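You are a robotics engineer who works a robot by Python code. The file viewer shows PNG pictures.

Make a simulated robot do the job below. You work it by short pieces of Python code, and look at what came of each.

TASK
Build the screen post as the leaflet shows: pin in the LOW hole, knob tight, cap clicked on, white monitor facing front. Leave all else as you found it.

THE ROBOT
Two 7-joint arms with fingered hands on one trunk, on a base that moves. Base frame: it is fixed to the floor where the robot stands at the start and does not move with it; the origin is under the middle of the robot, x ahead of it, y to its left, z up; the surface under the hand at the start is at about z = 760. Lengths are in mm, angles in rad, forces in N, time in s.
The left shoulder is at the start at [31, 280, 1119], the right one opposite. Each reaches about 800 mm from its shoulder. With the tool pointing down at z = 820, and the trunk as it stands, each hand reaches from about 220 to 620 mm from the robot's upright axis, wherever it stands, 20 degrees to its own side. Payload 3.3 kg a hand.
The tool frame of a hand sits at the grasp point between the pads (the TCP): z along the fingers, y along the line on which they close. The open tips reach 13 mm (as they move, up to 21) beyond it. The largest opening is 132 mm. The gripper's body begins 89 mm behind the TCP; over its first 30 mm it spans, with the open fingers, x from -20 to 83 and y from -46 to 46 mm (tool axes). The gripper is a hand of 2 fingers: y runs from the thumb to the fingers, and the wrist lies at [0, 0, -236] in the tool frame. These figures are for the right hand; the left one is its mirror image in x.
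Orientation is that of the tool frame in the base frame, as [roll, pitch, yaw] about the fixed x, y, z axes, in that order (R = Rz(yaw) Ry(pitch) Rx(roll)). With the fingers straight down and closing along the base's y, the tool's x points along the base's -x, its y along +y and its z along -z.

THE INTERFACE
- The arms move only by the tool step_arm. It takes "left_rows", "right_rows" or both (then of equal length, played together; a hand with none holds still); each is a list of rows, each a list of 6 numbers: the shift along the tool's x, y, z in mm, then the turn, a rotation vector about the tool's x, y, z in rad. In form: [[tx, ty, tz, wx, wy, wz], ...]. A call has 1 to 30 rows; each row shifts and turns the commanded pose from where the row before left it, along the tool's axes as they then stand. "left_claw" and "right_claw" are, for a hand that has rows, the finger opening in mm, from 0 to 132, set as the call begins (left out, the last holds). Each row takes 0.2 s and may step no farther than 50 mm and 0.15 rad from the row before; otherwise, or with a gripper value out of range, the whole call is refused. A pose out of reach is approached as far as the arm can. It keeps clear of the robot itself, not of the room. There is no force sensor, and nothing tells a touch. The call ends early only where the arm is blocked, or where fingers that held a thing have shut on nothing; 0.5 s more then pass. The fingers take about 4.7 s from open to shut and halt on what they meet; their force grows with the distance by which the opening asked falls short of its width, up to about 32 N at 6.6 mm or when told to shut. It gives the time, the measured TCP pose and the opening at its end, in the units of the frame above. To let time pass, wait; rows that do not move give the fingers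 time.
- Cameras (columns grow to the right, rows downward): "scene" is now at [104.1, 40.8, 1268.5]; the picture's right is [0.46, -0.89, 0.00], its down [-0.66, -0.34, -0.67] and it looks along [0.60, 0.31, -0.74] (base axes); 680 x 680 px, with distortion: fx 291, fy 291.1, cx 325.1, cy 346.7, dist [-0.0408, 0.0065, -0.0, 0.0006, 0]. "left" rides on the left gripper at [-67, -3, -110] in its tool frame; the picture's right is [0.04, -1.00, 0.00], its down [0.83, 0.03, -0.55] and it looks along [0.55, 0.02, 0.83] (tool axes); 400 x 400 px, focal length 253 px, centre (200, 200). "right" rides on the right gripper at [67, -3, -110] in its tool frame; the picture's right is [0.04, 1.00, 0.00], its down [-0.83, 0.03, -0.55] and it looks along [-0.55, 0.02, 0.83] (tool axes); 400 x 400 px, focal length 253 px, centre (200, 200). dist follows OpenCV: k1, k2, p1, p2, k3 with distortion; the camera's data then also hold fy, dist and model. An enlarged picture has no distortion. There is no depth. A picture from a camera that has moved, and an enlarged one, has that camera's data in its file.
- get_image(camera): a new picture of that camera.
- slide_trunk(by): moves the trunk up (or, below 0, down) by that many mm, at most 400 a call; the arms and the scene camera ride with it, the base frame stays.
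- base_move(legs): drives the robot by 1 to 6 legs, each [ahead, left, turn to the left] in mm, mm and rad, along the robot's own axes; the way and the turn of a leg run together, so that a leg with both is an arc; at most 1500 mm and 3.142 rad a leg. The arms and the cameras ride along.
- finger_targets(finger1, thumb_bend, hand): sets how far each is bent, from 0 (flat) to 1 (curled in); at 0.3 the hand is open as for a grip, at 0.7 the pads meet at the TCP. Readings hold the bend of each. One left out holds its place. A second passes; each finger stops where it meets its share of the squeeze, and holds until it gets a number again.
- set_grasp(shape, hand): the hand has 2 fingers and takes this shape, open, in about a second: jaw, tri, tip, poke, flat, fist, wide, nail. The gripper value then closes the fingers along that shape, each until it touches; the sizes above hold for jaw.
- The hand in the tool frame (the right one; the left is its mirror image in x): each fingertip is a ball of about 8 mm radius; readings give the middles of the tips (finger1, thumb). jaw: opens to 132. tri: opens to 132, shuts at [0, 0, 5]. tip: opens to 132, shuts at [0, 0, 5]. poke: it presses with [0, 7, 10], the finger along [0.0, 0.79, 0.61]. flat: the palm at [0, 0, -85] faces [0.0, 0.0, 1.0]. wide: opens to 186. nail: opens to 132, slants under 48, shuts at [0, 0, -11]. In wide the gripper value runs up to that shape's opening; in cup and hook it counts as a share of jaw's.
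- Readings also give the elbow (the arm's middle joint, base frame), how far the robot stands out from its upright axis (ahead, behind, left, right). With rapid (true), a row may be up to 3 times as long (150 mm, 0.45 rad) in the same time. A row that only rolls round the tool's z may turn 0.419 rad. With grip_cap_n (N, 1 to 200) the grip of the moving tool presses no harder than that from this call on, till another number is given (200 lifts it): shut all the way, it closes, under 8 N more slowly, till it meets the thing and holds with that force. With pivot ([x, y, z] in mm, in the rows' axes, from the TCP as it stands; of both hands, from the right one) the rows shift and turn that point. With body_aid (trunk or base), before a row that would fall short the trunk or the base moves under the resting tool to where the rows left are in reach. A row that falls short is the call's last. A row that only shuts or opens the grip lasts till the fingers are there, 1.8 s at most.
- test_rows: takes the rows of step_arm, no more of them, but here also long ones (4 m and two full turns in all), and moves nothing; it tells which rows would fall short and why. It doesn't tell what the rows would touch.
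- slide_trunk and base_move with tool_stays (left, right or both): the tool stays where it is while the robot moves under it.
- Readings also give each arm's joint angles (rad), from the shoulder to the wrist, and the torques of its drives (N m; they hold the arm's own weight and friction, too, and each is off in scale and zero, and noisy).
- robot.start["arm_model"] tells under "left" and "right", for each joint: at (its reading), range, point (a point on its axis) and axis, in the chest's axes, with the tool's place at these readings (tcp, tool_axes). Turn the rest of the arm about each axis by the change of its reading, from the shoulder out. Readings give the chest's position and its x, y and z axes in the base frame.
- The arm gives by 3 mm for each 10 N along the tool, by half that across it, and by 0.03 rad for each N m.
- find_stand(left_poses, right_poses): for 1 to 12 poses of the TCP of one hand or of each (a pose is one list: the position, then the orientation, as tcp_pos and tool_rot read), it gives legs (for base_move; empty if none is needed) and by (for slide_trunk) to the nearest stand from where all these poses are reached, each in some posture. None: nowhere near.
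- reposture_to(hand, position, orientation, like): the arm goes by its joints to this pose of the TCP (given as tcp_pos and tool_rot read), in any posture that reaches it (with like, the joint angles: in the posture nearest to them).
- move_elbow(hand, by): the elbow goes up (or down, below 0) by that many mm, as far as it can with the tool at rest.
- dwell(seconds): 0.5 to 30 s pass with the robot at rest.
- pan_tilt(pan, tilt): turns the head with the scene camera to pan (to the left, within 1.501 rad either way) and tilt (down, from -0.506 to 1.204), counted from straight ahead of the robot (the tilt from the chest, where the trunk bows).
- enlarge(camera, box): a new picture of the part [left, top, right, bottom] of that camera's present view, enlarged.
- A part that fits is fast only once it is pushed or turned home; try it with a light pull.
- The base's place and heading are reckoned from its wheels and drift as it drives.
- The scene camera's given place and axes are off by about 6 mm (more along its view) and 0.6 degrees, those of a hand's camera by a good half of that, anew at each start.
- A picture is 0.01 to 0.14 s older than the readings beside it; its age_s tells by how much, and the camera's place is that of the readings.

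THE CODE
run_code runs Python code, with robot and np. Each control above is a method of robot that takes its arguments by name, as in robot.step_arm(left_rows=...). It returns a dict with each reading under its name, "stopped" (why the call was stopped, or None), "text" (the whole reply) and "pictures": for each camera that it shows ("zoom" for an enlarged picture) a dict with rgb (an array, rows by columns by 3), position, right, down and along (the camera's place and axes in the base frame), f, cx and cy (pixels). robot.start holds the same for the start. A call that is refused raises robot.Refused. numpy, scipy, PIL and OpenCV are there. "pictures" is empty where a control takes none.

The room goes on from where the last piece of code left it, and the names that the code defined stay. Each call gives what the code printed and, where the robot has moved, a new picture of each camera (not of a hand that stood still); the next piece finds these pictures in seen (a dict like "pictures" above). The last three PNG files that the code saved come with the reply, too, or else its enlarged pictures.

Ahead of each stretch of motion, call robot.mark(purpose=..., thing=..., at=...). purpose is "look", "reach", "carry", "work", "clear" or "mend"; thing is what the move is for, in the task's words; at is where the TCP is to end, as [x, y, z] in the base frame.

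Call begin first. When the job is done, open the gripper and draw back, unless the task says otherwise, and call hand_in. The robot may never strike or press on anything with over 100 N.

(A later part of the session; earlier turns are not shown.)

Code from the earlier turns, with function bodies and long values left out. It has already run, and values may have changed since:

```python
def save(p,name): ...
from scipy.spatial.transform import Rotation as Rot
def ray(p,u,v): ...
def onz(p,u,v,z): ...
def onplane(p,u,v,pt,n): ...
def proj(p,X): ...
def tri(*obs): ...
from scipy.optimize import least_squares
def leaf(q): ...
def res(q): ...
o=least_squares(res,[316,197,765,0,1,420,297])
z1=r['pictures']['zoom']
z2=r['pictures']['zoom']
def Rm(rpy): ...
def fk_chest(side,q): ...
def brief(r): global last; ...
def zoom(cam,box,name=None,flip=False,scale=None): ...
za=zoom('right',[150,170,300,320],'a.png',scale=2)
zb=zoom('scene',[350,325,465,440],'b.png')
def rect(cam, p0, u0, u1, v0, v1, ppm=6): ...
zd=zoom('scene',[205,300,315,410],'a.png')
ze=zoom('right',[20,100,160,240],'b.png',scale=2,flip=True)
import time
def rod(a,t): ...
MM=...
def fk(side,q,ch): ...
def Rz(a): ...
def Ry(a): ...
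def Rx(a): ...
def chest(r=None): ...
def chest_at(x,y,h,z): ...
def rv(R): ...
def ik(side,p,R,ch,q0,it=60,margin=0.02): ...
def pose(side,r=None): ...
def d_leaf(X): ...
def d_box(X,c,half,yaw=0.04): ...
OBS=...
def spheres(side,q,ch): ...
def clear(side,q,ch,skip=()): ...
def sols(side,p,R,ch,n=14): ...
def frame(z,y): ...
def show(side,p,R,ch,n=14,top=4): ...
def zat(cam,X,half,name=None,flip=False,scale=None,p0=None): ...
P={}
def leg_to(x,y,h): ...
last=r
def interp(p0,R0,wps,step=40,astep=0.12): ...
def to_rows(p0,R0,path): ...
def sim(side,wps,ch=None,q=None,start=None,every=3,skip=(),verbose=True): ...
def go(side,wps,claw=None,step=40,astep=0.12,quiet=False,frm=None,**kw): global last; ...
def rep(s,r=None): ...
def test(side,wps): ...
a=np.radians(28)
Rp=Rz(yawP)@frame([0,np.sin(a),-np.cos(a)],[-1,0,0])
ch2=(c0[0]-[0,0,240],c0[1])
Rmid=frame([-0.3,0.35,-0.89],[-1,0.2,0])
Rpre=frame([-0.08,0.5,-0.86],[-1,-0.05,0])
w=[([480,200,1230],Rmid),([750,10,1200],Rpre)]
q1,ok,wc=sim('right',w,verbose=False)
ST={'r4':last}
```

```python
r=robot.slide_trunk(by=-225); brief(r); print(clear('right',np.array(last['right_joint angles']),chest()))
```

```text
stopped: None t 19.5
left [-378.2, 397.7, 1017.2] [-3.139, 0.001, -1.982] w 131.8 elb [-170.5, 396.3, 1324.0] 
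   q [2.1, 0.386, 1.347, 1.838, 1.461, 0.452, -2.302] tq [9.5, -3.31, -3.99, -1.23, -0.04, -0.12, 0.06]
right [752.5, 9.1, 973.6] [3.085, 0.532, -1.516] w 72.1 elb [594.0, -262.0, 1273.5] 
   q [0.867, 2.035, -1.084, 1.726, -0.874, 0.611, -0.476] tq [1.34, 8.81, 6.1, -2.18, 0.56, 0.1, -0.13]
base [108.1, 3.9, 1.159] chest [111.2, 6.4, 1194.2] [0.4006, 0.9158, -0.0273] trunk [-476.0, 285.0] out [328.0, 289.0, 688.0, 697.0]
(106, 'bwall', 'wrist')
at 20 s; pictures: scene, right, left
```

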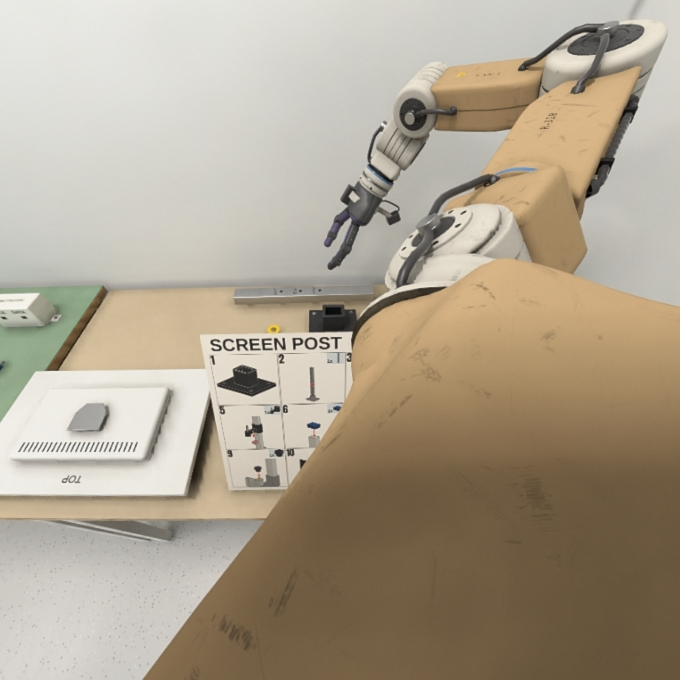

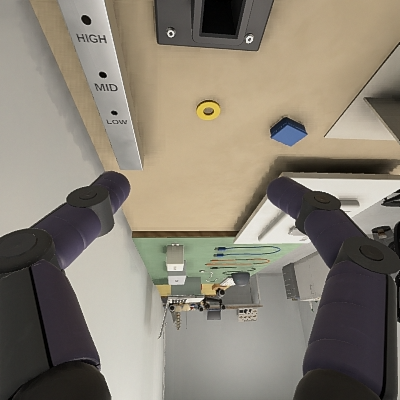

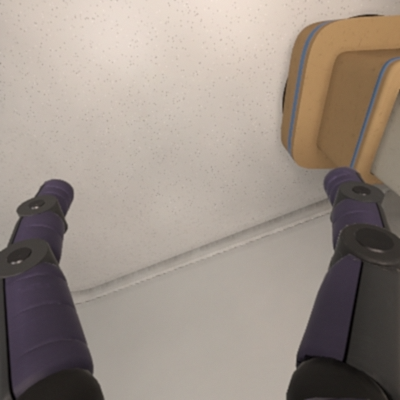

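```python
r5=seen['right']; s5=seen['scene']; ST['r5']=last
P['r5_foot']=zoom('right',[150,0,280,130],'a.png',scale=2)
P['r5_post']=zoom('right',[20,0,200,180],'b.png',scale=2)
P['r5_cap']=zoom('right',[255,100,321,166])
P['r5_mon']=zoom('right',[300,150,400,250])
P['s5_foot']=zoom('scene',[230,250,380,400],'c.png')
```

```text
at 20 s; pictures: a.png, b.png, c.png
```

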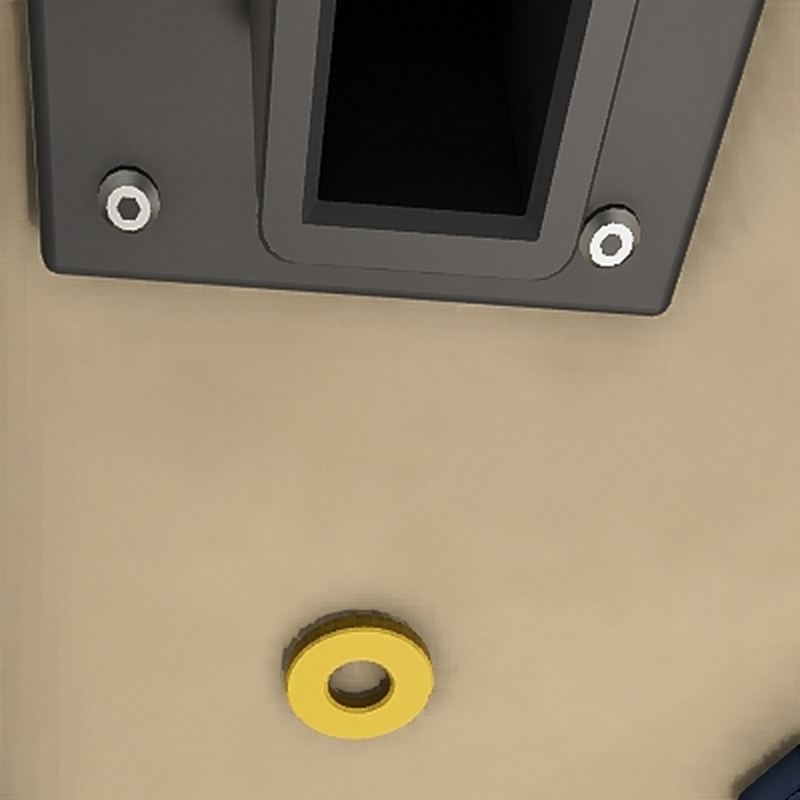

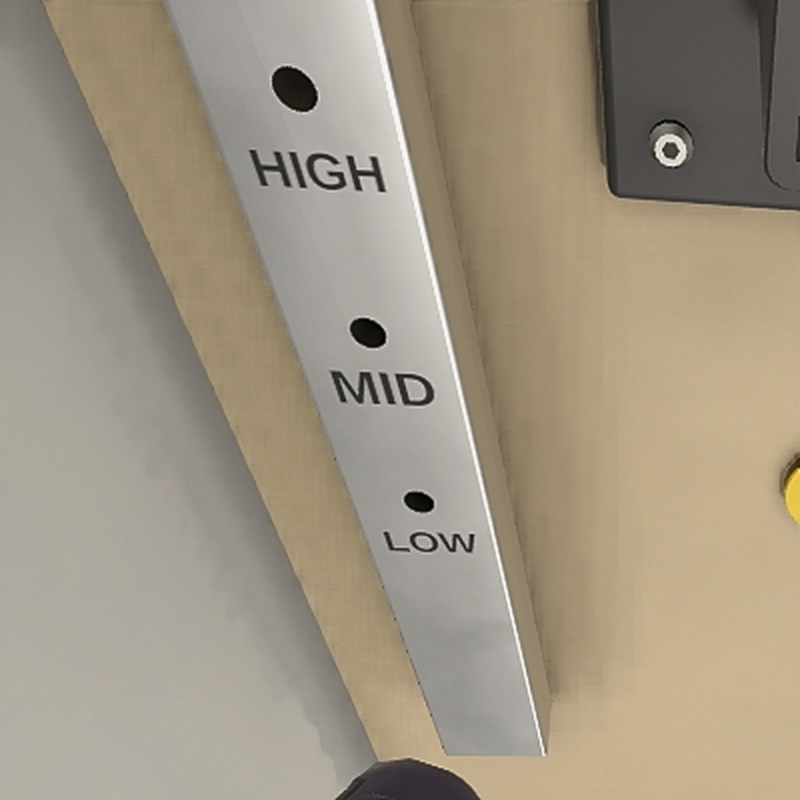

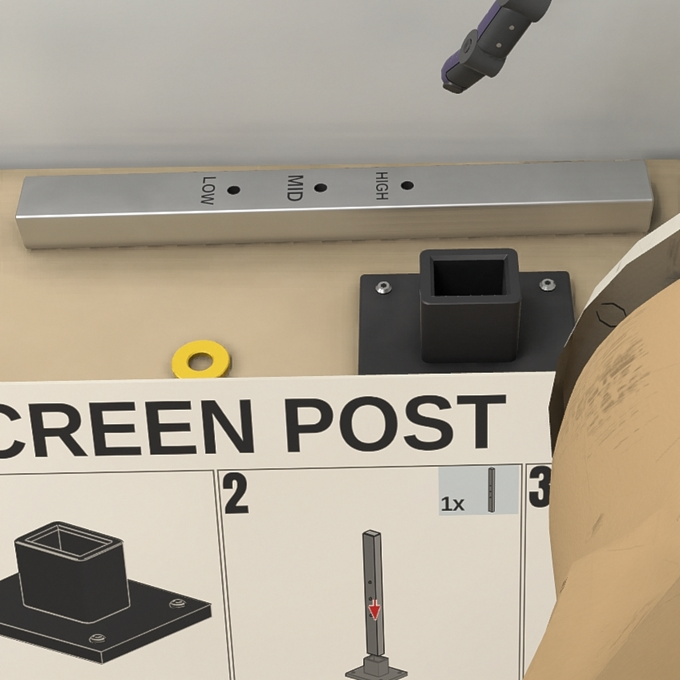

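```python
OB=[]  # (view,cam,stand,pic,name,u,v,sig)
def add(view,stand,p,pts,scale=None,flip=False,sig=1.0):
    cam={'r':'right','s':'scene','l':'left'}[view[0]]
    sc=scale or (1 if cam=='scene' else 2); W=p['rgb'].shape[0]
    for n,(u,v) in pts.items():
        u/=sc;v/=sc
        if flip: u,v=W-u,W-v
        OB.append((view,cam,stand,p,n,u,v,sig))
add('r2',0,P['r2_foot'],dict(FR=(199,229),FL=(608,228),BR=(210,469),BL=(596,468),H=(532,712),M=(737,709),kFR=(309,435),kFL=(498,434),kBR=(311,533),kBL=(497,532),iBL=(488,520)))
add('r2',0,za,dict(L=(500,508),W=(538,327)))
add('s2',0,zd,dict(FL=(515,353)))
add('s3',1,P['s3_foot'],dict(BL=(448,326),BR=(626,323),FL=(447,446),FR=(635,443),H=(474,207),M=(380,210),L=(286,213),W=(253,413),kBL=(499,310),kBR=(582,308),kFL=(500,358),kFR=(585,356)))
add('r4',1,P['r4_cap'],dict(W=(667,668)),flip=True)
def blob(p,u,v,r=10,th=None):
    g=p['rgb'].astype(float).mean(2); u0,v0=max(int(u-r),0),max(int(v-r),0); s=g[v0:int(v+r)+1,u0:int(u+r)+1]
    th=th or (np.percentile(s,80)+s.min())/2; m=s<th; yy,xx=np.nonzero(m); return xx.mean()+u0+0.5,yy.mean()+v0+0.5
uv=blob(P['r4_post'],(130.5-100)*400/90,11.5*400/90,16); print(uv)
add('r4',1,P['r4_post'],dict(L=uv),scale=1)
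add('r5',1,P['r5_foot'],dict(BL=(128,208),FL=(611,244),W=(360,685),kBL=(302,223),kFL=(539,241),iBL=(318,200)))
add('r5',1,P['r5_post'],dict(H=(295,89),M=(368,332),L=(419,502)))
add('s5',1,P['s5_foot'],dict(BL=(383,286),BR=(547,283),H=(407,185),M=(320,188),L=(234,190),W=(201,360)))
KNOWN={}  # name -> (stand, xyz in that stand's frame, sigma)
p_,R_=pose('right',ST['r4']); ft=np.array(ST['r4']['right_fingertips']); print(ft)
KNOWN['t4a']=(1,p_+R_@ft[0],1.5); KNOWN['t4b']=(1,p_+R_@ft[1],1.5)
add('s4',1,P['s4_hand'],dict(t4a=(167,607),t4b=(152,493)),sig=2)
CAL={c:np.zeros(6) for c in ('right','scene','left')}; STAND={1:np.zeros(3)}; PT={}; VIEW={}; EXTRA=[]
def S2W(st):
    s=STAND.get(st,np.zeros(3)); c=np.array([700.,0,0]); R=Rz(s[2]); return R, c-R@c+np.array([s[0],s[1],0])
def corr(p,cam,st=None,view=None):
    C=np.column_stack([p['right'],p['down'],p['along']]); e=CAL[cam]+(VIEW.get(view,0) if view else 0)
    pos=np.array(p['position'])+C@e[:3]; C=C@Rot.from_rotvec(e[3:]).as_matrix()
    if st is not None:
        R,t=S2W(st); pos=R@pos+t; C=R@C
    q=dict(p); q.update(position=pos,right=C[:,0],down=C[:,1],along=C[:,2]); return q
def BA(verbose=True,names=None):
    views=sorted({o[0] for o in OB}); sts=sorted({o[2] for o in OB}-{1}); pts=sorted({o[4] for o in OB})
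    for n in pts:
        if n not in PT:
            ob=[(corr(o[3],o[1],o[2]),o[5],o[6]) for o in OB if o[4]==n]
            PT[n]=KNOWN[n][1].copy() if n in KNOWN else (tri(*ob)[0] if len(ob)>1 else onz(*ob[0],780))
    cams=list(CAL)
    x0=np.concatenate([CAL[c] for c in cams]+[STAND.get(s,np.zeros(3)) for s in sts]+[VIEW.get(v,np.zeros(6)) for v in views]+[PT[n] for n in pts])
    SC={'right':[2.5,2.5,3,.005,.005,.005],'left':[2.5,2.5,3,.005,.005,.005],'scene':[4,4,7,.008,.008,.008]}; SV=np.array([.4,.4,.4,.0012,.0012,.0012]); SS=np.array([12,12,.02])
    def un(x):
        i=0
        for c in cams: CAL[c]=x[i:i+6];i+=6
        for s in sts: STAND[s]=x[i:i+3];i+=3
        for v in views: VIEW[v]=x[i:i+6];i+=6
        for n in pts: PT[n]=x[i:i+3];i+=3
    groups={}
    for k,o in enumerate(OB): groups.setdefault(id(o[3]),[]).append(k)
    def f(x):
        un(x); r=np.zeros((len(OB),2))
        for ks in groups.values():
            o=OB[ks[0]]; q=corr(o[3],o[1],o[2],o[0])
            r[ks]=(proj(q,np.array([PT[OB[k][4]] for k in ks]))-np.array([OB[k][5:7] for k in ks]))/np.array([OB[k][7] for k in ks])[:,None]
        out=[r.ravel()]+[CAL[c]/SC[c] for c in cams]+[STAND[s]/SS for s in sts]+[VIEW[v]/SV for v in views]
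        for n,(st,X,sg) in KNOWN.items():
            if n in PT:
                R,t=S2W(st); out.append((PT[n]-(R@X+t))/sg)
        for e in EXTRA: out.append(np.atleast_1d(e()))
        return np.concatenate(out)
    xs=np.concatenate([SC[c] for c in cams]+[SS]*len(sts)+[SV]*len(views)+[np.ones(3)]*len(pts))
    s=least_squares(f,x0,x_scale=xs,loss='soft_l1',f_scale=2,max_nfev=25); r=f(s.x)
    cov=np.linalg.pinv(s.jac.T@s.jac*np.outer(xs,xs)); sd=np.sqrt(np.diag(cov))*xs
    if verbose:
        for c in cams: print(c,CAL[c].round(4))
        print({k:v.round(4) for k,v in STAND.items()})
        for i,n in enumerate(pts):
            if names is None or n in names: j=len(s.x)-3*len(pts)+3*i; print(n,PT[n].round(1),sd[j:j+3].round(1))
        e=r[:2*len(OB)].reshape(-1,2); print('rms',np.sqrt((e**2).mean()).round(2),[(o[0],o[4],x.round(1)) for o,x in zip(OB,e) if np.abs(x).max()>2.5])
BA()
for a_,b_ in [('FL','FR'),('FL','BL'),('BL','BR'),('H','M'),('M','L'),('kFL','kBL'),('kFL','kFR')]: print(a_,b_,np.linalg.norm(PT[a_]-PT[b_]).round(2),(PT[a_]-PT[b_]).round(2))
q=corr(P['r5_post'],'right',1,'r5'); zt=PT['M'][2]
for uv in [(163,0),(445,754),(546,755),(379,0)]: print(onz(q,uv[0]/2,uv[1]/2,zt))
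print('table edge',onz(q,22,0,zt-30),onz(q,190,380,zt-30))
q=corr(P['s5_foot'],'scene',1,'s5'); print(onz(q,16,216,zt),onz(q,650,201,zt))
```

```text
(np.float64(135.50227272727273), np.float64(51.47272727272727))
[[  0.4  44.1   4.9]
 [  0.7 -44.8   4.6]]
right [-1.77  -0.454 -2.201  0.004  0.003  0.006]
scene [ 1.09  -1.969  1.237  0.003  0.002  0.006]
left [ 0. -0.  0.  0.  0.  0.]
{1: array([0., 0., 0.]), 0: array([-0.332, -8.288, -0.011])}
BL [770.   50.  772.8] [1.8 1.5 2.5]
BR [771.8 -50.5 773.7] [4.  1.7 4.4]
FL [689.7  48.2 773.2] [1.6 1.4 2.5]
FR [690.8 -52.3 775.2] [4.6 1.6 6.2]
H [844.6  36.1 788.4] [2.  1.6 2.5]
L [840.3 146.3 788.1] [1.8 1.7 2.5]
M [842.7  91.4 787.8] [1.9 1.6 2.5]
W [716.  156.4 765. ] [1.6 1.5 2.5]
iBL [744.4  19.5 818.4] [1.7 1.5 2.4]
kBL [746.4  21.5 820.3] [1.7 1.5 2.3]
kBR [745.9 -23.4 822.4] [4.1 1.5 4.9]
kFL [714.   20.5 821. ] [1.6 1.4 2.3]
kFR [715.9 -24.2 820.4] [4.1 1.5 5.1]
t4a [ 708.7    9.7 1193.6] [1.4 1.1 1.3]
t4b [ 797.8   16.4 1190.3] [1.4 1.1 1.3]
rms 0.28 []
FL FR 100.46 [ -1.12 100.43  -2.01]
FL BL 80.3 [-80.28  -1.86   0.39]
BL BR 100.5 [ -1.79 100.48  -0.89]
H M 55.3 [  1.94 -55.27   0.52]
M L 55.01 [  2.39 -54.96  -0.32]
kFL kBL 32.37 [-32.35  -1.02   0.67]
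kFL kFR 44.73 [-1.86 44.69  0.56]
[864.515  22.598 787.829]
[854.903 280.719 787.829]
[815.825 279.109 787.829]
[824.689  18.669 787.829]
table edge [900.655  40.629 757.829] [894.505 334.432 757.829]
[815.948 279.885 787.829] [ 830.486 -117.247  787.829]
at 20 s; pictures: none, as the robot has not moved
```

```python
OBS['bwall']=lambda X:(935-0.03*X[:,1])-X[:,0]
OBS['socket']=lambda X:d_box(X,[730.5,-1,790],[22,28,30],0.02)
yawP=0.038; Rp=Rz(yawP)@frame([0,np.sin(a),-np.cos(a)],[-1,0,0])
Gp=np.array([843.9,55,775.5])
robot.mark(purpose="reach", thing="post", at=Gp.tolist())
w=[(Gp-Rp[:,2]*55-[2,0,0],Rp)]
q1,ok,wc=sim('right',w,verbose=False); print(ok,wc,q1)
if ok: go('right',w,step=35)
def snap(cam):
    return robot.get_image(camera=cam)['pictures'][cam]
P['r6_post']=zoom('right',[100,0,300,200],'a.png',scale=2); ST['r6']=last
P['s6_post']=zoom('scene',[260,220,374,334],'b.png')
```

```text
True (38, 'bwall', 'wrist') [ 0.739  1.522 -1.156  1.048 -0.814  0.545 -0.768]
right t 21.7 [843.   30.6 824.5] [-3.14, 0.492, -1.535] err [0.1 1.4 0.4] [ 0.003 -0.001 -0.003] w 72.0 elb [652.5, -178.2, 1175.8] 
   q [0.705, 1.543, -1.154, 1.073, -0.771, 0.56, -0.74] tq [3.97, 12.81, 5.15, -1.34, 0.47, 0.16, -0.05] chest [112.1, 8.7, 1195.0] (39, 'bwall', 'wrist')
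at 22 s; pictures: scene, right, a.png, b.png
```

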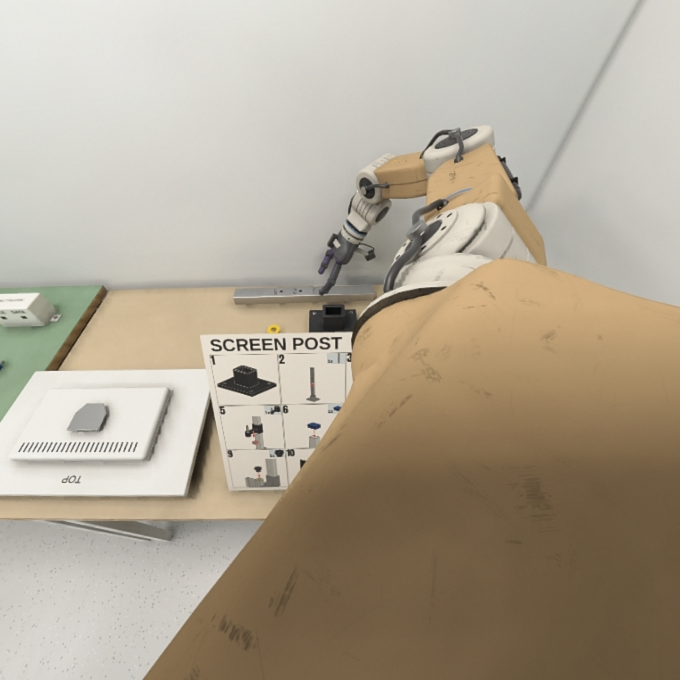

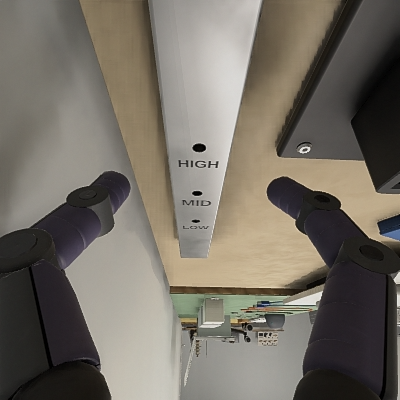

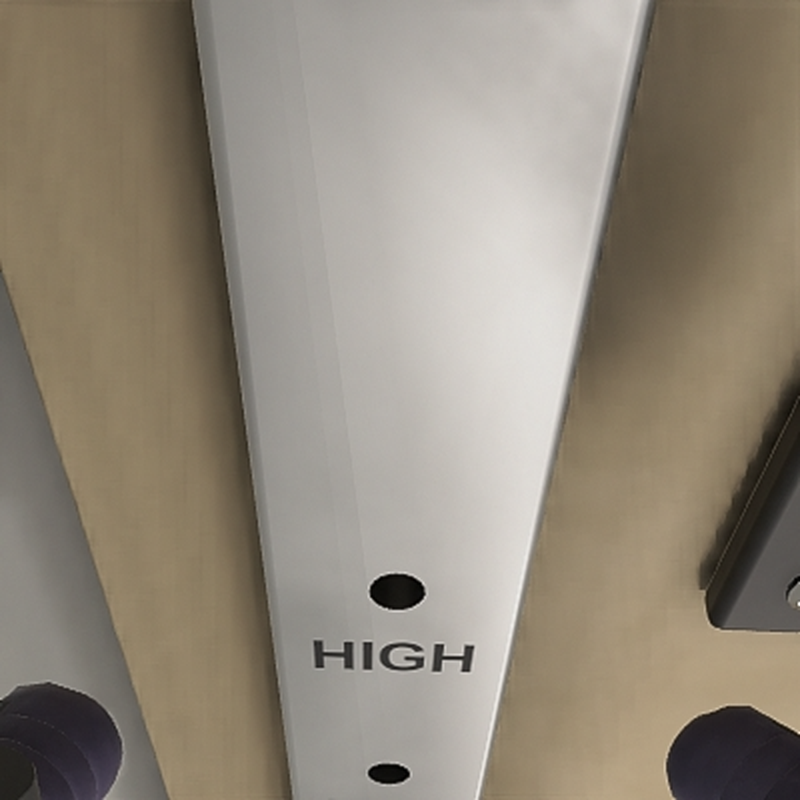

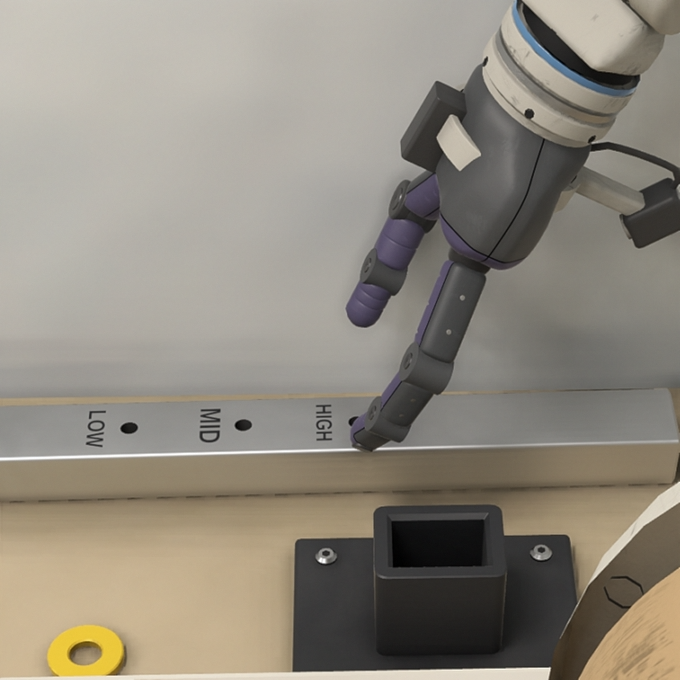

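```python
add('r6',1,P['r6_post'],dict(H=(397.5,591.5),M=(389,773.5)))
P['r6_b']=zoom('right',[272,116,338,182],'a.png',scale=2)
P['r6_c']=zoom('right',[163,200,229,266],'b.png',scale=2)
P['r6_f']=zoom('right',[50,100,350,400],'c.png',scale=2)
p_,R_=pose('right'); ft=np.array(last['right_fingertips']); print(ft,last['right_bend'])
KNOWN['t6a']=(1,p_+R_@ft[0],1.); KNOWN['t6b']=(1,p_+R_@ft[1],1.)
add('s6',1,P['s6_post'],dict(t6a=(366,434),t6b=(362,311)),sig=1.5)
add('s6',1,P['s6_post'],dict(M=(243,425),L=(129,428),BL=(326,553),BR=(541,550),W=(86,653)))
```

```text
[[  0.4  44.1   4.9]
 [  0.7 -44.8   4.6]] [0.48, 0.48]
at 22 s; pictures: a.png, b.png, c.png
```

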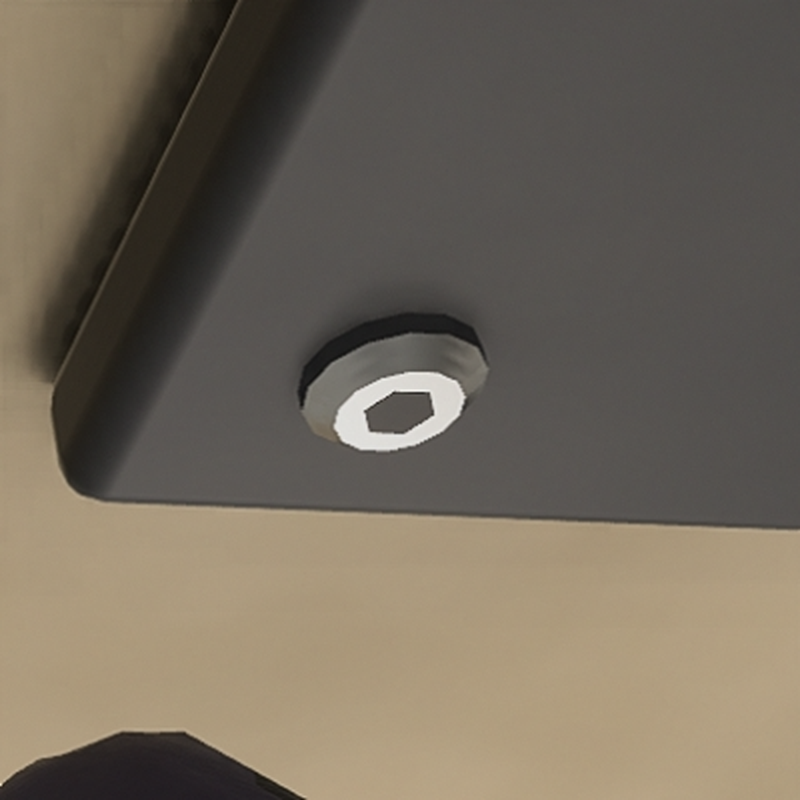

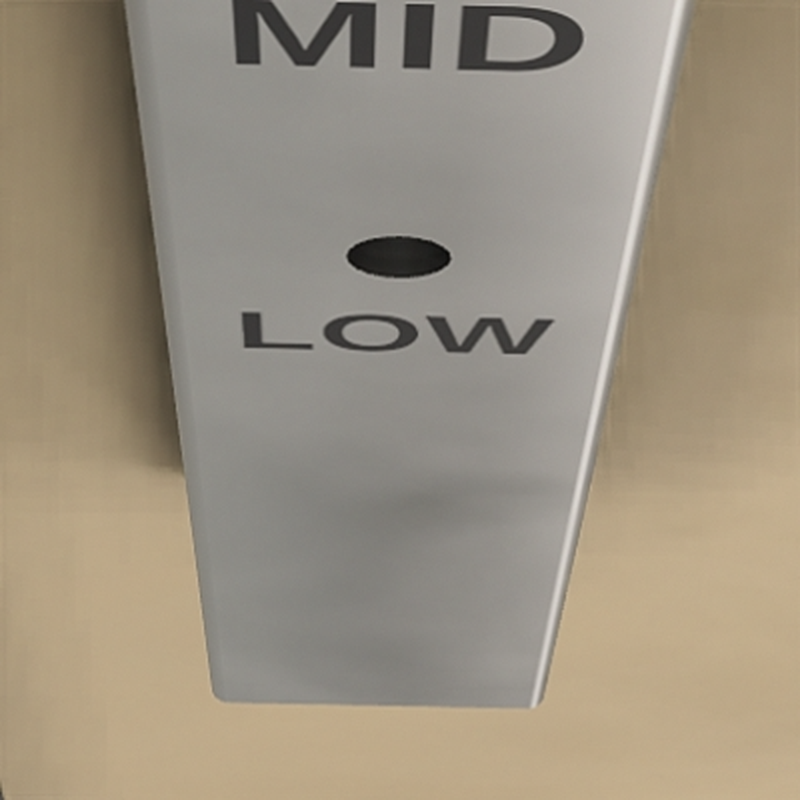

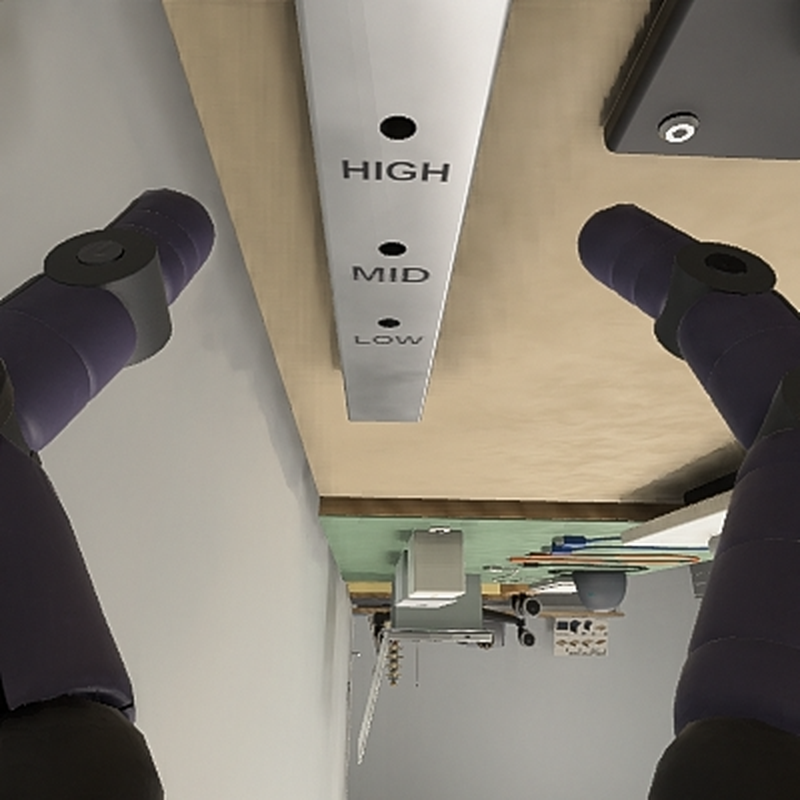

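```python
add('r6',1,P['r6_b'],dict(BL=(400,412)),sig=2)
add('r6',1,P['r6_c'],dict(L=(399,257)),sig=1.5)
add('r6',1,P['r6_f'],dict(t6b=(173,229),t6a=(620,244)),sig=1.5)
KNOWN['t6a']=(1,KNOWN['t6a'][1],0.6);KNOWN['t6b']=(1,KNOWN['t6b'][1],0.6)
EXTRA.append(lambda:np.diff([PT[n][2] for n in ('FL','FR','BL','BR')])/0.1)
EXTRA.append(lambda:np.diff([PT[n][2] for n in ('kFL','kFR','kBL','kBR')])/0.1)
EXTRA.append(lambda:np.diff([PT[n][2] for n in ('H','M','L')])/0.1)
EXTRA.append(lambda:(sum(PT[n] for n in ('kFL','kFR','kBL','kBR'))-sum(PT[n] for n in ('FL','FR','BL','BR')))[:2]/0.4)
EXTRA.append(lambda:np.concatenate([(PT['FL']+PT['BR']-PT['FR']-PT['BL'])[:2],[np.linalg.norm(PT['FL']-PT['BR'])-np.linalg.norm(PT['FR']-PT['BL'])]])/0.15)
BA()
zt=PT['M'][2]
q=corr(P['r6_post'],'right',1,'r6')
for uv in [(192,0),(658,0),(291,799),(482,799)]: print(onz(q,uv[0]/2,uv[1]/2,zt-1))
q=corr(P['r6_c'],'right',1,'r6')
for uv in [(215,701),(542,708)]: print(onz(q,uv[0]/2,uv[1]/2,zt))
```

```text
right [-1.84  -1.188 -1.385  0.003  0.004  0.006]
scene [ 0.452 -2.718  2.171  0.002  0.002  0.007]
left [ 0. -0.  0. -0. -0.  0.]
{1: array([0., 0., 0.]), 0: array([-0.378, -8.487, -0.013])}
BL [769.2  50.1 773.7] [0.6 0.6 0.7]
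BR [771.4 -50.1 773.7] [0.7 0.6 0.7]
FL [689.3  48.4 773.7] [0.7 0.7 0.7]
FR [691.5 -51.9 773.7] [0.8 0.7 0.7]
H [843.5  36.4 789. ] [0.6 0.7 0.7]
L [839.2 146.2 789. ] [0.6 0.7 0.7]
M [841.4  91.3 789. ] [0.6 0.7 0.7]
W [715.3 156.5 765.4] [0.7 0.8 0.9]
iBL [743.9  19.8 818.6] [0.6 0.7 0.9]
kBL [745.8  21.8 820.8] [0.6 0.6 0.7]
kBR [746.8 -22.9 820.8] [0.8 0.7 0.7]
kFL [713.6  21.  820.8] [0.7 0.7 0.7]
kFR [715.2 -23.6 820.8] [0.8 0.7 0.7]
t4a [ 708.7    9.8 1193.6] [1.4 1.  1.2]
t4b [ 797.7   16.4 1190.1] [1.4 1.  1.2]
t6a [798.9  31.1 820. ] [0.5 0.5 0.5]
t6b [887.7  33.7 820.2] [0.5 0.5 0.5]
rms 0.34 []
[866.298 -37.403 787.956]
[826.781 -40.501 787.956]
[861.002 105.636 787.956]
[821.193 101.791 787.956]
[853.235 279.624 788.956]
[814.281 278.04  788.956]
at 22 s; pictures: none, as the robot has not moved
```

```python
def grip(side,claw,n=1,**kw):
    global last
    r=robot.step_arm(**{side+'_rows':[[0]*6]*n,side+'_claw':claw},**kw); last=r
    print('stop',r['stopped'],'w',r[side+'_gripper_width'],r[side+'_fingertips'],r[side+'_bend']); return r
Gp=np.array([842.3,67,777]); robot.mark(purpose="reach", thing="post", at=Gp.tolist())
go('right',[(Gp+[0,-6,12],Rp,25),(Gp,Rp,8)],claw=60)
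grip('right',0); rep('right')
P['r7']=zoom('right',[100,100,300,300],'a.png',scale=2)
P['s7']=zoom('scene',[250,220,364,334],'b.png')
```

```text
right t 23.0 [841.5  65.9 778.3] [3.137, 0.485, -1.535] err [-0.8 -1.1  1.3] [-0.004  0.004 -0.   ] w 60.1 elb [656.3, -138.7, 1131.2] 
   q [0.754, 1.349, -1.169, 0.89, -0.801, 0.503, -0.81] tq [5.51, 11.94, 4.93, -0.93, 0.44, 0.13, -0.05] chest [112.2, 9.0, 1195.0] (39, 'bwall', 'wrist')
stop None w 35.4 [[0.3, 23.7, 5.7], [0.4, -25.4, 3.8]] [0.6, 0.59]
right t 25.2 [841.7  65.4 777.8] [3.135, 0.484, -1.535] err [-0.6 -1.6  0.8] [-0.005  0.006  0.001] w 35.4 elb [658.2, -139.7, 1135.3] 
   q [0.757, 1.347, -1.171, 0.885, -0.805, 0.504, -0.812] tq [7.3, 12.13, 5.26, -1.66, 0.58, 0.35, -0.16] chest [112.5, 9.0, 1194.9] (38, 'bwall', 'wrist')
at 25 s; pictures: scene, right, a.png, b.png
```

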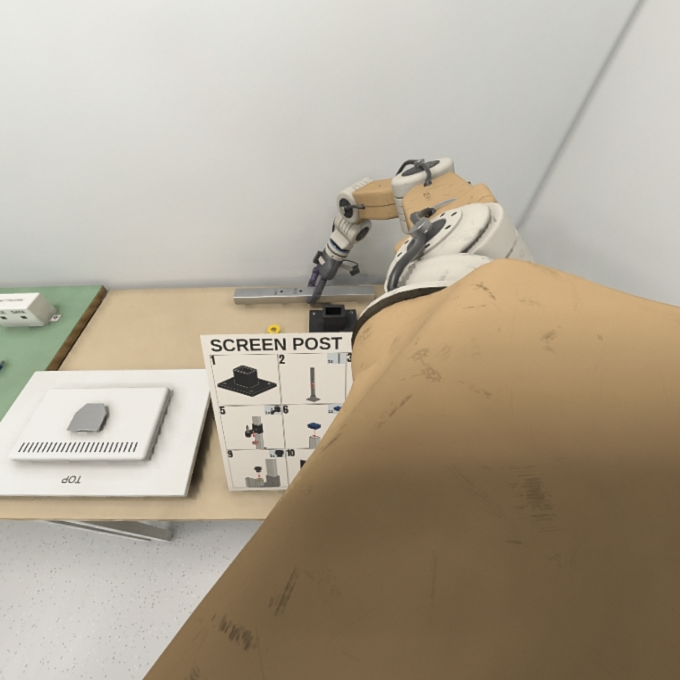

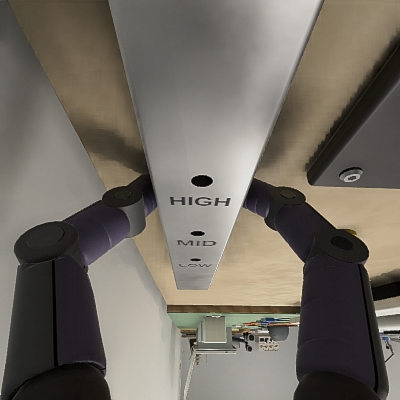

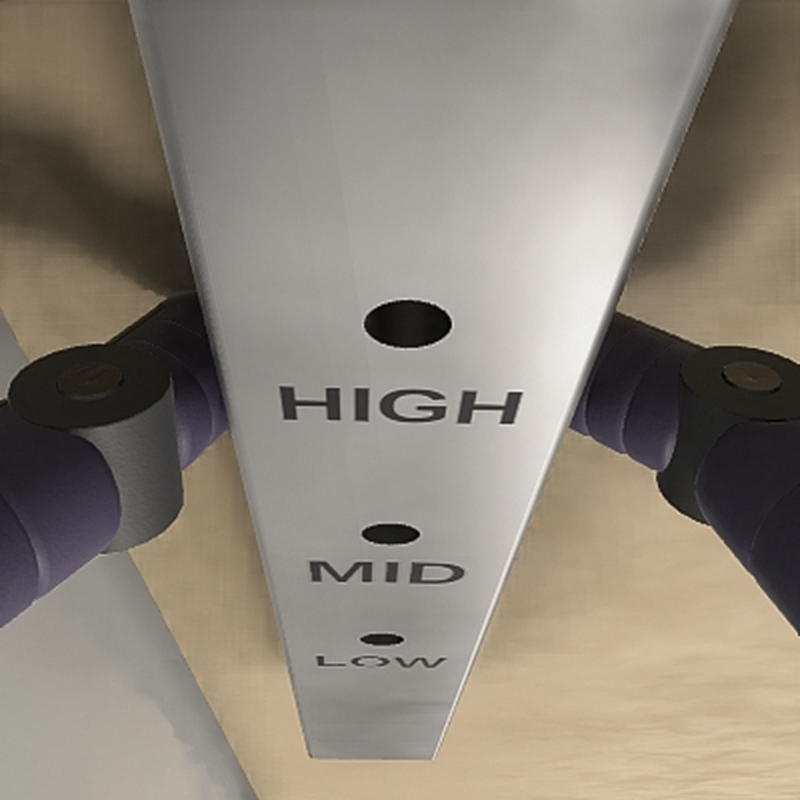

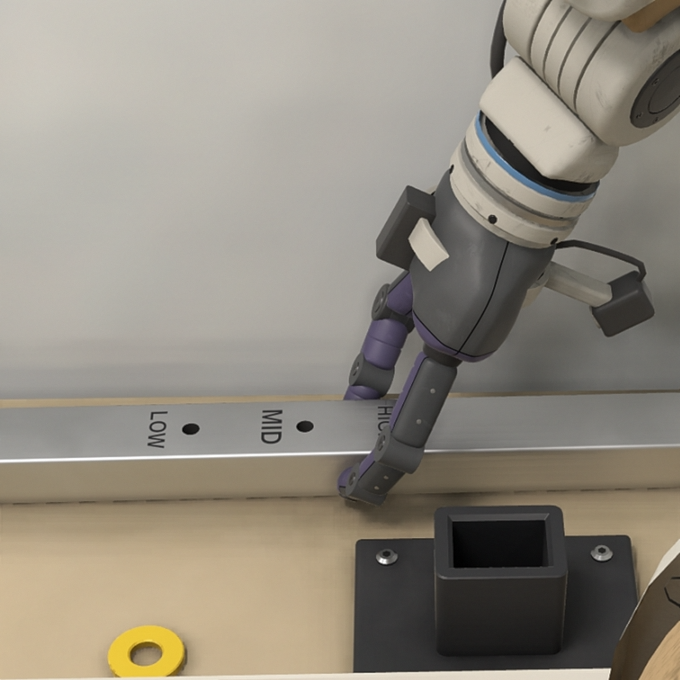

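```python
ST['r7']=last
robot.mark(purpose="carry", thing="post", at=[730,-1,985])
p_,R_=pose('right')
go('right',[(p_+[0,0,16],R_,8),(p_+[-12,0,95],R_,22)])
P['r8']=zoom('right',[100,100,300,300],'a.png',scale=2); ST['r8']=last; print(last['right_fingertips'])
```

```text
right t 26.8 [827.8  64.3 872.1] [3.139, 0.481, -1.538] err [-1.9 -1.1 -0.7] [-0.003 -0.004 -0.005] w 35.5 elb [651.3, -180.5, 1186.9] 
   q [0.86, 1.573, -1.052, 1.218, -1.005, 0.408, -0.707] tq [6.69, 11.18, 7.71, -1.01, 0.79, 0.47, -0.13] chest [112.5, 8.7, 1194.9] (52, 'bwall', 'wrist')
[[0.3, 23.7, 5.7], [0.4, -25.4, 3.8]]
at 27 s; pictures: scene, right, a.png
```

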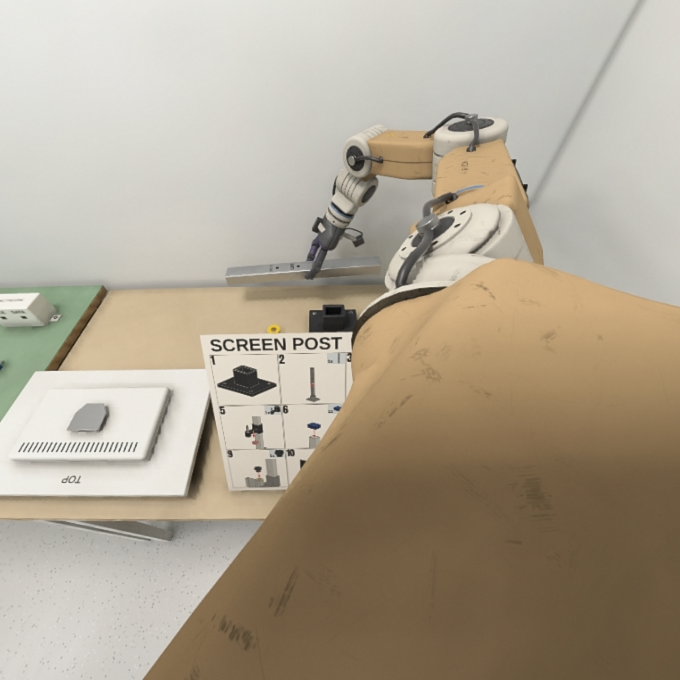

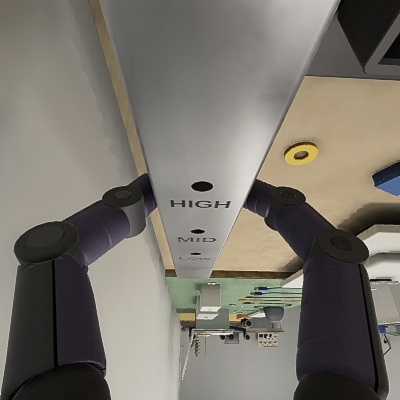

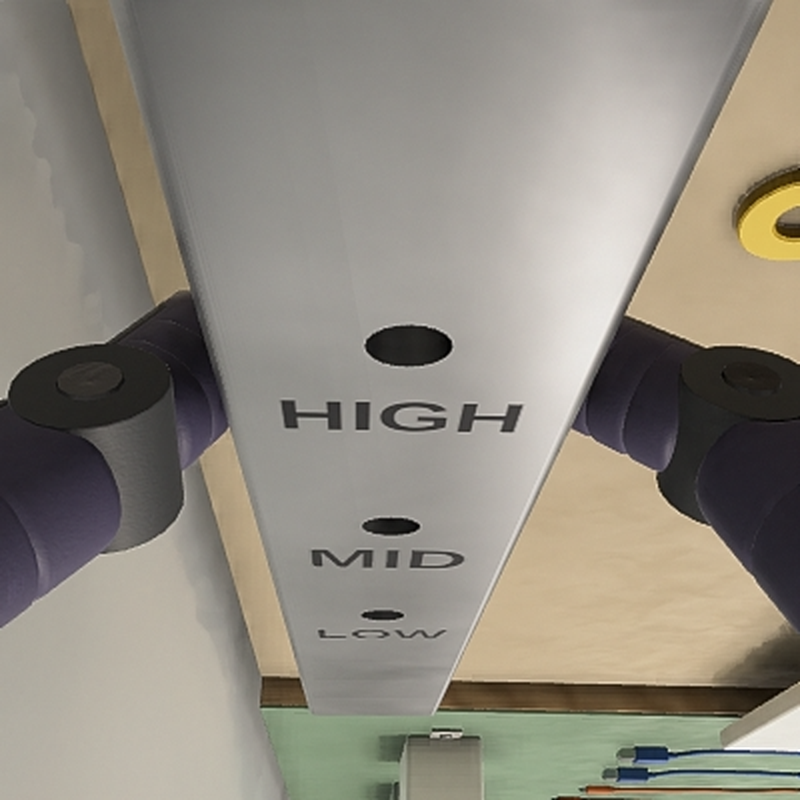

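```python
ai=np.radians(31); Ri=Rz(0.022)@frame([np.cos(ai),0,-np.sin(ai)],[0,-1,0])
c0=chest()
for dz in (0,100,200,280):
    ch=(c0[0]+[0,0,dz],c0[1])
    for z in (1050,985):
        print(dz,z); show('right',[727,-1,z],Ri,ch,n=20,top=3)
test('right',[([727,-1,1060],Ri),([727,-1,985],Ri)])
p=zoom('right',[100,100,300,300]); print(blob(p,191,307,14),blob(P['r8'],191,307,14))
```

```text
0 1050
    none
0 985
    none
100 1050
    none
100 985
    [-0.09  1.53 -0.81  2.42 -0.02 -1.77 -2.34] elb [ 650. -191. 1258.] (45, 'leaf', 'wrist')
    [ 1.58  1.51 -2.54  2.42  0.08 -1.77 -2.33] elb [ 656. -176. 1269.] (45, 'leaf', 'wrist')
    [ 1.13  1.53 -2.07  2.42  0.04 -1.77 -2.33] elb [ 654. -182. 1265.] (45, 'leaf', 'wrist')
200 1050
    [-0.47  1.16 -0.15  2.3  -0.73 -1.77 -2.07] elb [ 609. -225. 1275.] (105, 'leaf', 'wrist')
    [ 1.05  1.44 -2.07  2.31 -0.02 -1.75 -2.18] elb [ 658. -160. 1348.] (105, 'leaf', 'wrist')
    [-0.41  1.27 -0.3   2.3  -0.56 -1.76 -2.09] elb [ 624. -214. 1295.] (105, 'leaf', 'wrist')
200 985
    [ 1.13  1.19 -2.42  2.08  0.23 -1.7  -2.11] elb [ 660. -101. 1318.] (45, 'leaf', 'wrist')
    [-0.14  0.97 -0.42  1.99 -1.45 -1.82 -1.43] elb [ 590. -185. 1216.] (45, 'leaf', 'wrist')
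    [ 1.18  1.16 -2.51  2.07  0.32 -1.7  -2.15] elb [ 661.  -93. 1320.] (45, 'leaf', 'wrist')
280 1050
    [ 1.13  1.11 -2.53  2.01  0.45 -1.69 -2.21] elb [ 658.  -82. 1388.] (105, 'leaf', 'wrist')
    [ 0.19  1.15 -1.02  1.98 -0.98 -1.73 -1.51] elb [ 627. -157. 1336.] (105, 'leaf', 'wrist')
    [ 1.13  1.11 -2.53  2.01  0.45 -1.69 -2.21] elb [ 658.  -82. 1388.] (105, 'leaf', 'wrist')
280 985
    [ 0.75  1.04 -2.05  1.74 -0.07 -1.59 -1.85] elb [ 637.  -90. 1338.] (45, 'leaf', 'wrist')
    [ 0.67  0.87 -2.32  1.57  1.4  -1.6  -2.98] elb [ 612.  -76. 1300.] (45, 'leaf', 'wrist')
    [ 0.78  1.   -2.25  1.72  0.53 -1.59 -2.27] elb [ 634.  -83. 1333.] (45, 'leaf', 'wrist')
right hand would fall short: row 1, 2 (row 1: joint 2, 4 at its end (1 is at the shoulder); short by 46.0 mm and 0.419 rad; the last pose is in reach with the trunk moved by 100.0 mm; with body_aid the robot looks for a place from which the rows are in reach)
right fingertips at the last pose, as now bent (base frame): [[733.0, -25.0, 982.0], [731.0, 24.0, 983.0]]
(np.float64(191.13063063063063), np.float64(310.15765765765764)) (np.float64(191.19026548672565), np.float64(310.2787610619469))
at 27 s; pictures: scene, 092_zoom.png
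```

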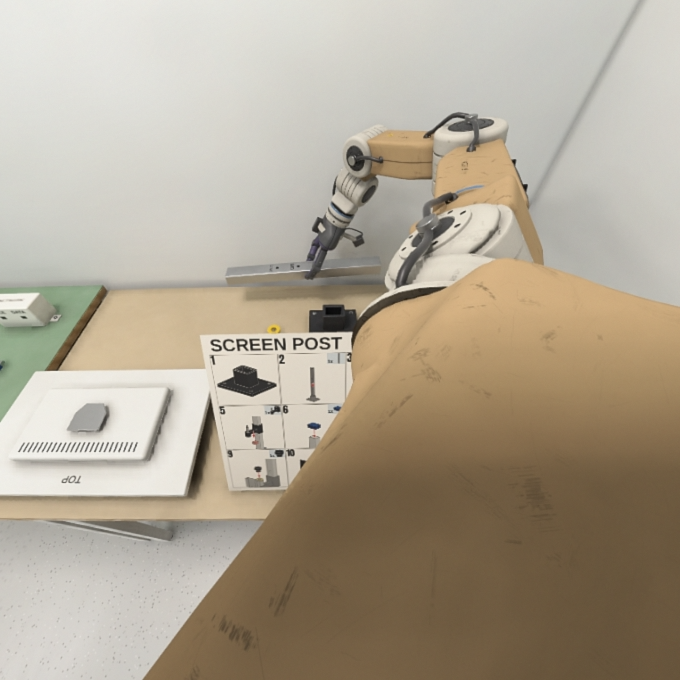

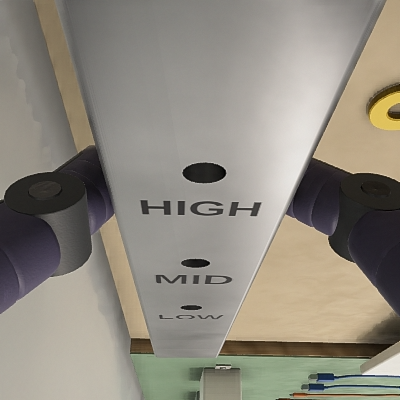

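```python
cb=corr(zb,'scene',0,'s2'); c2=corr(z2,'scene',0)
for n,u1,u2 in [('pin tip',(455,185),(443,385)),('pin head top',(372,118),(389,364)),('pivot top',(333,220),(383,396)),('sleeve top',(334,401),(421,486)),('ring top',(492,383),(503,467)),('loop top',(551,383),(530,457)),('knob top',(398,630),(505,603))]:
    print(n,tri((cb,*u1),(c2,*u2)))
print('hub',onz(cb,196,106,800),onz(corr(ze,'right',0,'r2'),400-162,400-28.5,800))
R_,t_=S2W(0); LBL,LBR,LTR,LTL=[R_@x+t_ for x in leaf(o.x)]; print(LBL,LBR,LTR,LTL)
print('TL',tri((corr(P['r4_mon'],'right',1,'r4'),400-196/2,400-189/2),(corr(P['r3_cap'],'right',1),89/2,497/2),(corr(zd,'scene',0,'s2'),48,461)))
print('TR',tri((corr(ze,'right',0,'r2'),400-507/2,400-100/2),(cb,272,164),(c2,317,287)))
c1=corr(z1,'scene',0); print('skirt',onz(c1,322,510,0),onz(c1,108,235,0), 'top',onz(c1,365,500,80),onz(c1,130,213,80))
c4=corr(P['r4_mon'],'right',1,'r4'); print('stand corner',onz(c4,400-453/2,400-660/2,763))
```

```text
pin tip (array([ 640.63 , -425.35 ,  766.577]), [0.1, 0.1])
pin head top (array([ 684.072, -386.69 ,  780.972]), [0.9, 0.9])
pivot top (array([ 572.938, -314.478,  844.623]), [0.7, 0.7])
sleeve top (array([ 475.707, -288.967,  831.989]), [1.3, 1.3])
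ring top (array([ 507.565, -398.986,  771.14 ]), [1.0, 1.0])
loop top (array([ 504.953, -429.665,  770.21 ]), [0.2, 0.2])
knob top (array([ 376.6  , -300.416,  785.265]), [0.9, 0.9])
hub [ 691.2   -277.792  800.   ] [ 690.297 -276.489  800.   ]
[319.251 196.225 763.146] [ 333.195 -225.326  763.146] [ 481.269 -220.427 1023.179] [ 467.324  201.124 1023.179]
TL (array([ 473.129,  199.514, 1025.008]), [0.7, 0.8, 0.1])
TR (array([ 484.422, -221.831, 1023.167]), [0.2, 0.6, 0.4])
skirt [  57.567 -505.681    0.   ] [ 522.157 -498.236    0.   ] top [  38.349 -530.925   80.   ] [ 506.343 -522.331   80.   ]
stand corner [513.753 200.408 763.   ]
at 27 s; pictures: none, as the robot has not moved
```

```python
LTL=np.array([473.,199.5,1024]);LTR=np.array([484.4,-221.8,1024]);LBL=np.array([323.,195.5,762]);LBR=np.array([334.5,-225.8,762])
OBS['rwall']=lambda X:X[:,1]-(-519+0.018*X[:,0])
OBS['post']=lambda X:d_box(X,[730.3,-1,970],[14,20,200],0.022)
def tilt(az,t,cam='low'):
    # tool points toward azimuth az (deg), t deg from straight down; closing axis level and across az
    az=np.radians(az);t=np.radians(t); z=np.array([np.cos(az)*np.sin(t),np.sin(az)*np.sin(t),-np.cos(t)]); y=np.array([-np.sin(az),np.cos(az),0])
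    return frame(z,y if cam=='low' else -y)
KP={'post hi':([727,-1,1050],Ri,('post',)),'post lo':([727,-1,985],Ri,('post',)),
 'ring pick':([506,-410,770],tilt(-5,35),()),'ring top':([741,-1,1190],tilt(91,35),()),'ring bot':([741,-1,835],tilt(91,35),()),
 'pin pick':([684,-387,772],tilt(-138,22),()),'pin in':([650,-2,903],tilt(1,22),()),
 'sl pick':([515,-299,790],tilt(165,20),()),'sl top':([690,-2,1210],tilt(1,20),()),'sl bot':([690,-2,940],tilt(1,20),()),
 'head pick':([685,-280,790],tilt(20,0),()),'knob pick':([377,-300,780],tilt(0,0),()),'knob on':([630,-3,1020],tilt(0,0),())}
def best(side,p,R,ch,skip=(),n=10):
    b=None;lim=MM[side]['lim']
    for q in sols(side,p,R,ch,n):
        if (q[2]>0.9 if side=='right' else q[2]<-0.9): continue
        S,N=spheres(side,q,ch); k=[i for i,x in enumerate(N) if x in('sh','upper','fore','wrist')]
        c=min((f(S[k,:3])-S[k,3]).min() for kk,f in OBS.items() if kk not in skip)
        m=min((q-lim[:,0])[:6].min(),(lim[:,1]-q)[:6].min())
        s=min(c,m*200)
        if b is None or s>b[0]: b=(s,c,m,q)
    return b
t0=time.time()
for (x,y,h) in [(125,-50,35),(125,-20,50),(125,-100,50),(108,4,66)]:
    print('stand',x,y,h)
    for n,(p,R,sk) in KP.items():
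        out=[]
        for z in (1120,1200,1280,1380,1470):
            b=best('right',p,R,chest_at(x,y,np.radians(h),z),sk,8); out.append('   -    ' if b is None else f'{b[1]:4.0f}/{b[2]:.1f}')
        print(f'  {n:10s}',' '.join(out))
print(time.time()-t0)
```

```text
stand 125 -50 35
  post hi     103/0.1  103/0.1   58/0.1   90/0.4  103/0.6
  post lo      43/0.1   43/0.1   22/0.1   43/0.2   43/0.7
  ring pick     -      -55/0.0  -72/0.4   59/0.4   62/0.4
  ring top    111/0.0  144/0.3  144/0.1  134/0.5  137/0.6
  ring bot     64/0.6   64/0.6   64/0.4    -        -    
  pin pick     83/0.0  104/0.1   84/0.1    -        -    
  pin in       76/0.0    -       76/0.3   76/0.3   76/0.6
  sl pick      45/0.4   95/0.0    2/0.4   11/0.3   80/0.6
  sl top        -      178/0.0  178/0.1  178/0.2    -    
  sl bot       55/0.1   55/0.1   55/0.1   55/0.5   55/0.5
  head pick   111/0.2   36/0.0   59/0.4  120/0.6    -    
  knob pick     -        -       66/0.0   45/0.4   61/0.7
  knob on       -       70/0.0   70/0.3   70/0.0   70/0.2
stand 125 -20 50
  post hi       -        -        -      103/0.2  103/0.3
  post lo       -        -       28/0.1   31/0.3   43/0.5
  ring pick     -        -       55/0.1   29/0.2   62/0.3
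  ring top     96/0.1  144/0.4  142/0.0  137/0.0  144/0.6
  ring bot     64/0.4   64/0.7   64/0.5   64/0.8    -    
  pin pick     76/0.5  108/0.2  110/0.1    -        -    
  pin in       76/0.1   77/0.2   16/0.0   77/0.2   76/0.8
  sl pick      65/0.3   95/0.4   72/0.5   66/0.5   95/0.6
  sl top        -        -      220/0.1  231/0.1  231/0.2
  sl bot       55/0.1   55/0.1   55/0.1   54/0.3   55/0.7
  head pick    68/0.5  121/0.6   93/0.8  140/0.9    -    
  knob pick     -        -       66/0.3   66/0.7   66/0.7
  knob on      70/0.1   70/0.2   70/0.2   70/0.1   70/0.4
stand 125 -100 50
  post hi       -        -        -      103/0.2  100/0.2
  post lo       -        -       35/0.1   33/0.2   43/0.6
  ring pick     -       40/0.0   52/0.0   59/0.2   62/0.3
  ring top    102/0.0  131/0.2  126/0.0  107/0.2  133/0.3
  ring bot     64/0.2   64/0.7   64/0.7   64/0.4    -    
  pin pick     91/0.4    -      119/0.2  122/0.2    -    
  pin in       77/0.1   77/0.0   77/0.0   77/0.2   75/0.6
  sl pick      95/0.2   28/0.3   15/0.6    -       95/0.9
  sl top        -        -        -      180/0.1  180/0.0
  sl bot       55/0.1   55/0.1   55/0.3   55/0.4   55/0.4
  head pick    61/0.5  153/0.3   45/0.6   73/0.4  103/0.5
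  knob pick     -        -       66/0.1   66/0.3   66/0.5
  knob on      70/0.1   70/0.0   70/0.2   70/0.3   70/0.4
stand 108 4 66
  post hi       -        -        -       77/0.2   90/0.4
  post lo       -        -       43/0.1   30/0.1   37/0.3
  ring pick     -        -        -       40/0.4    -    
  ring top     78/0.1  140/0.2  144/0.2  144/0.3  144/0.3
  ring bot      -       64/0.7   64/0.3   64/1.0    -    
  pin pick      -      116/0.1  126/0.8    -        -    
  pin in        -        -       70/0.1   65/0.5   76/0.7
  sl pick      78/0.4   95/0.5   95/0.5   95/0.8   76/0.2
  sl top        -        -      211/0.0  231/0.0  231/0.0
  sl bot       55/0.0   55/0.1   55/0.1   46/0.5   55/0.6
  head pick    78/0.4  135/0.6  155/0.9  124/0.5    -    
  knob pick     -       66/0.1   52/0.1   66/0.5   66/0.4
  knob on      70/0.1   70/0.0   70/0.2   70/0.2   70/0.2
13.426429986953735
at 27 s; pictures: none, as the robot has not moved
```

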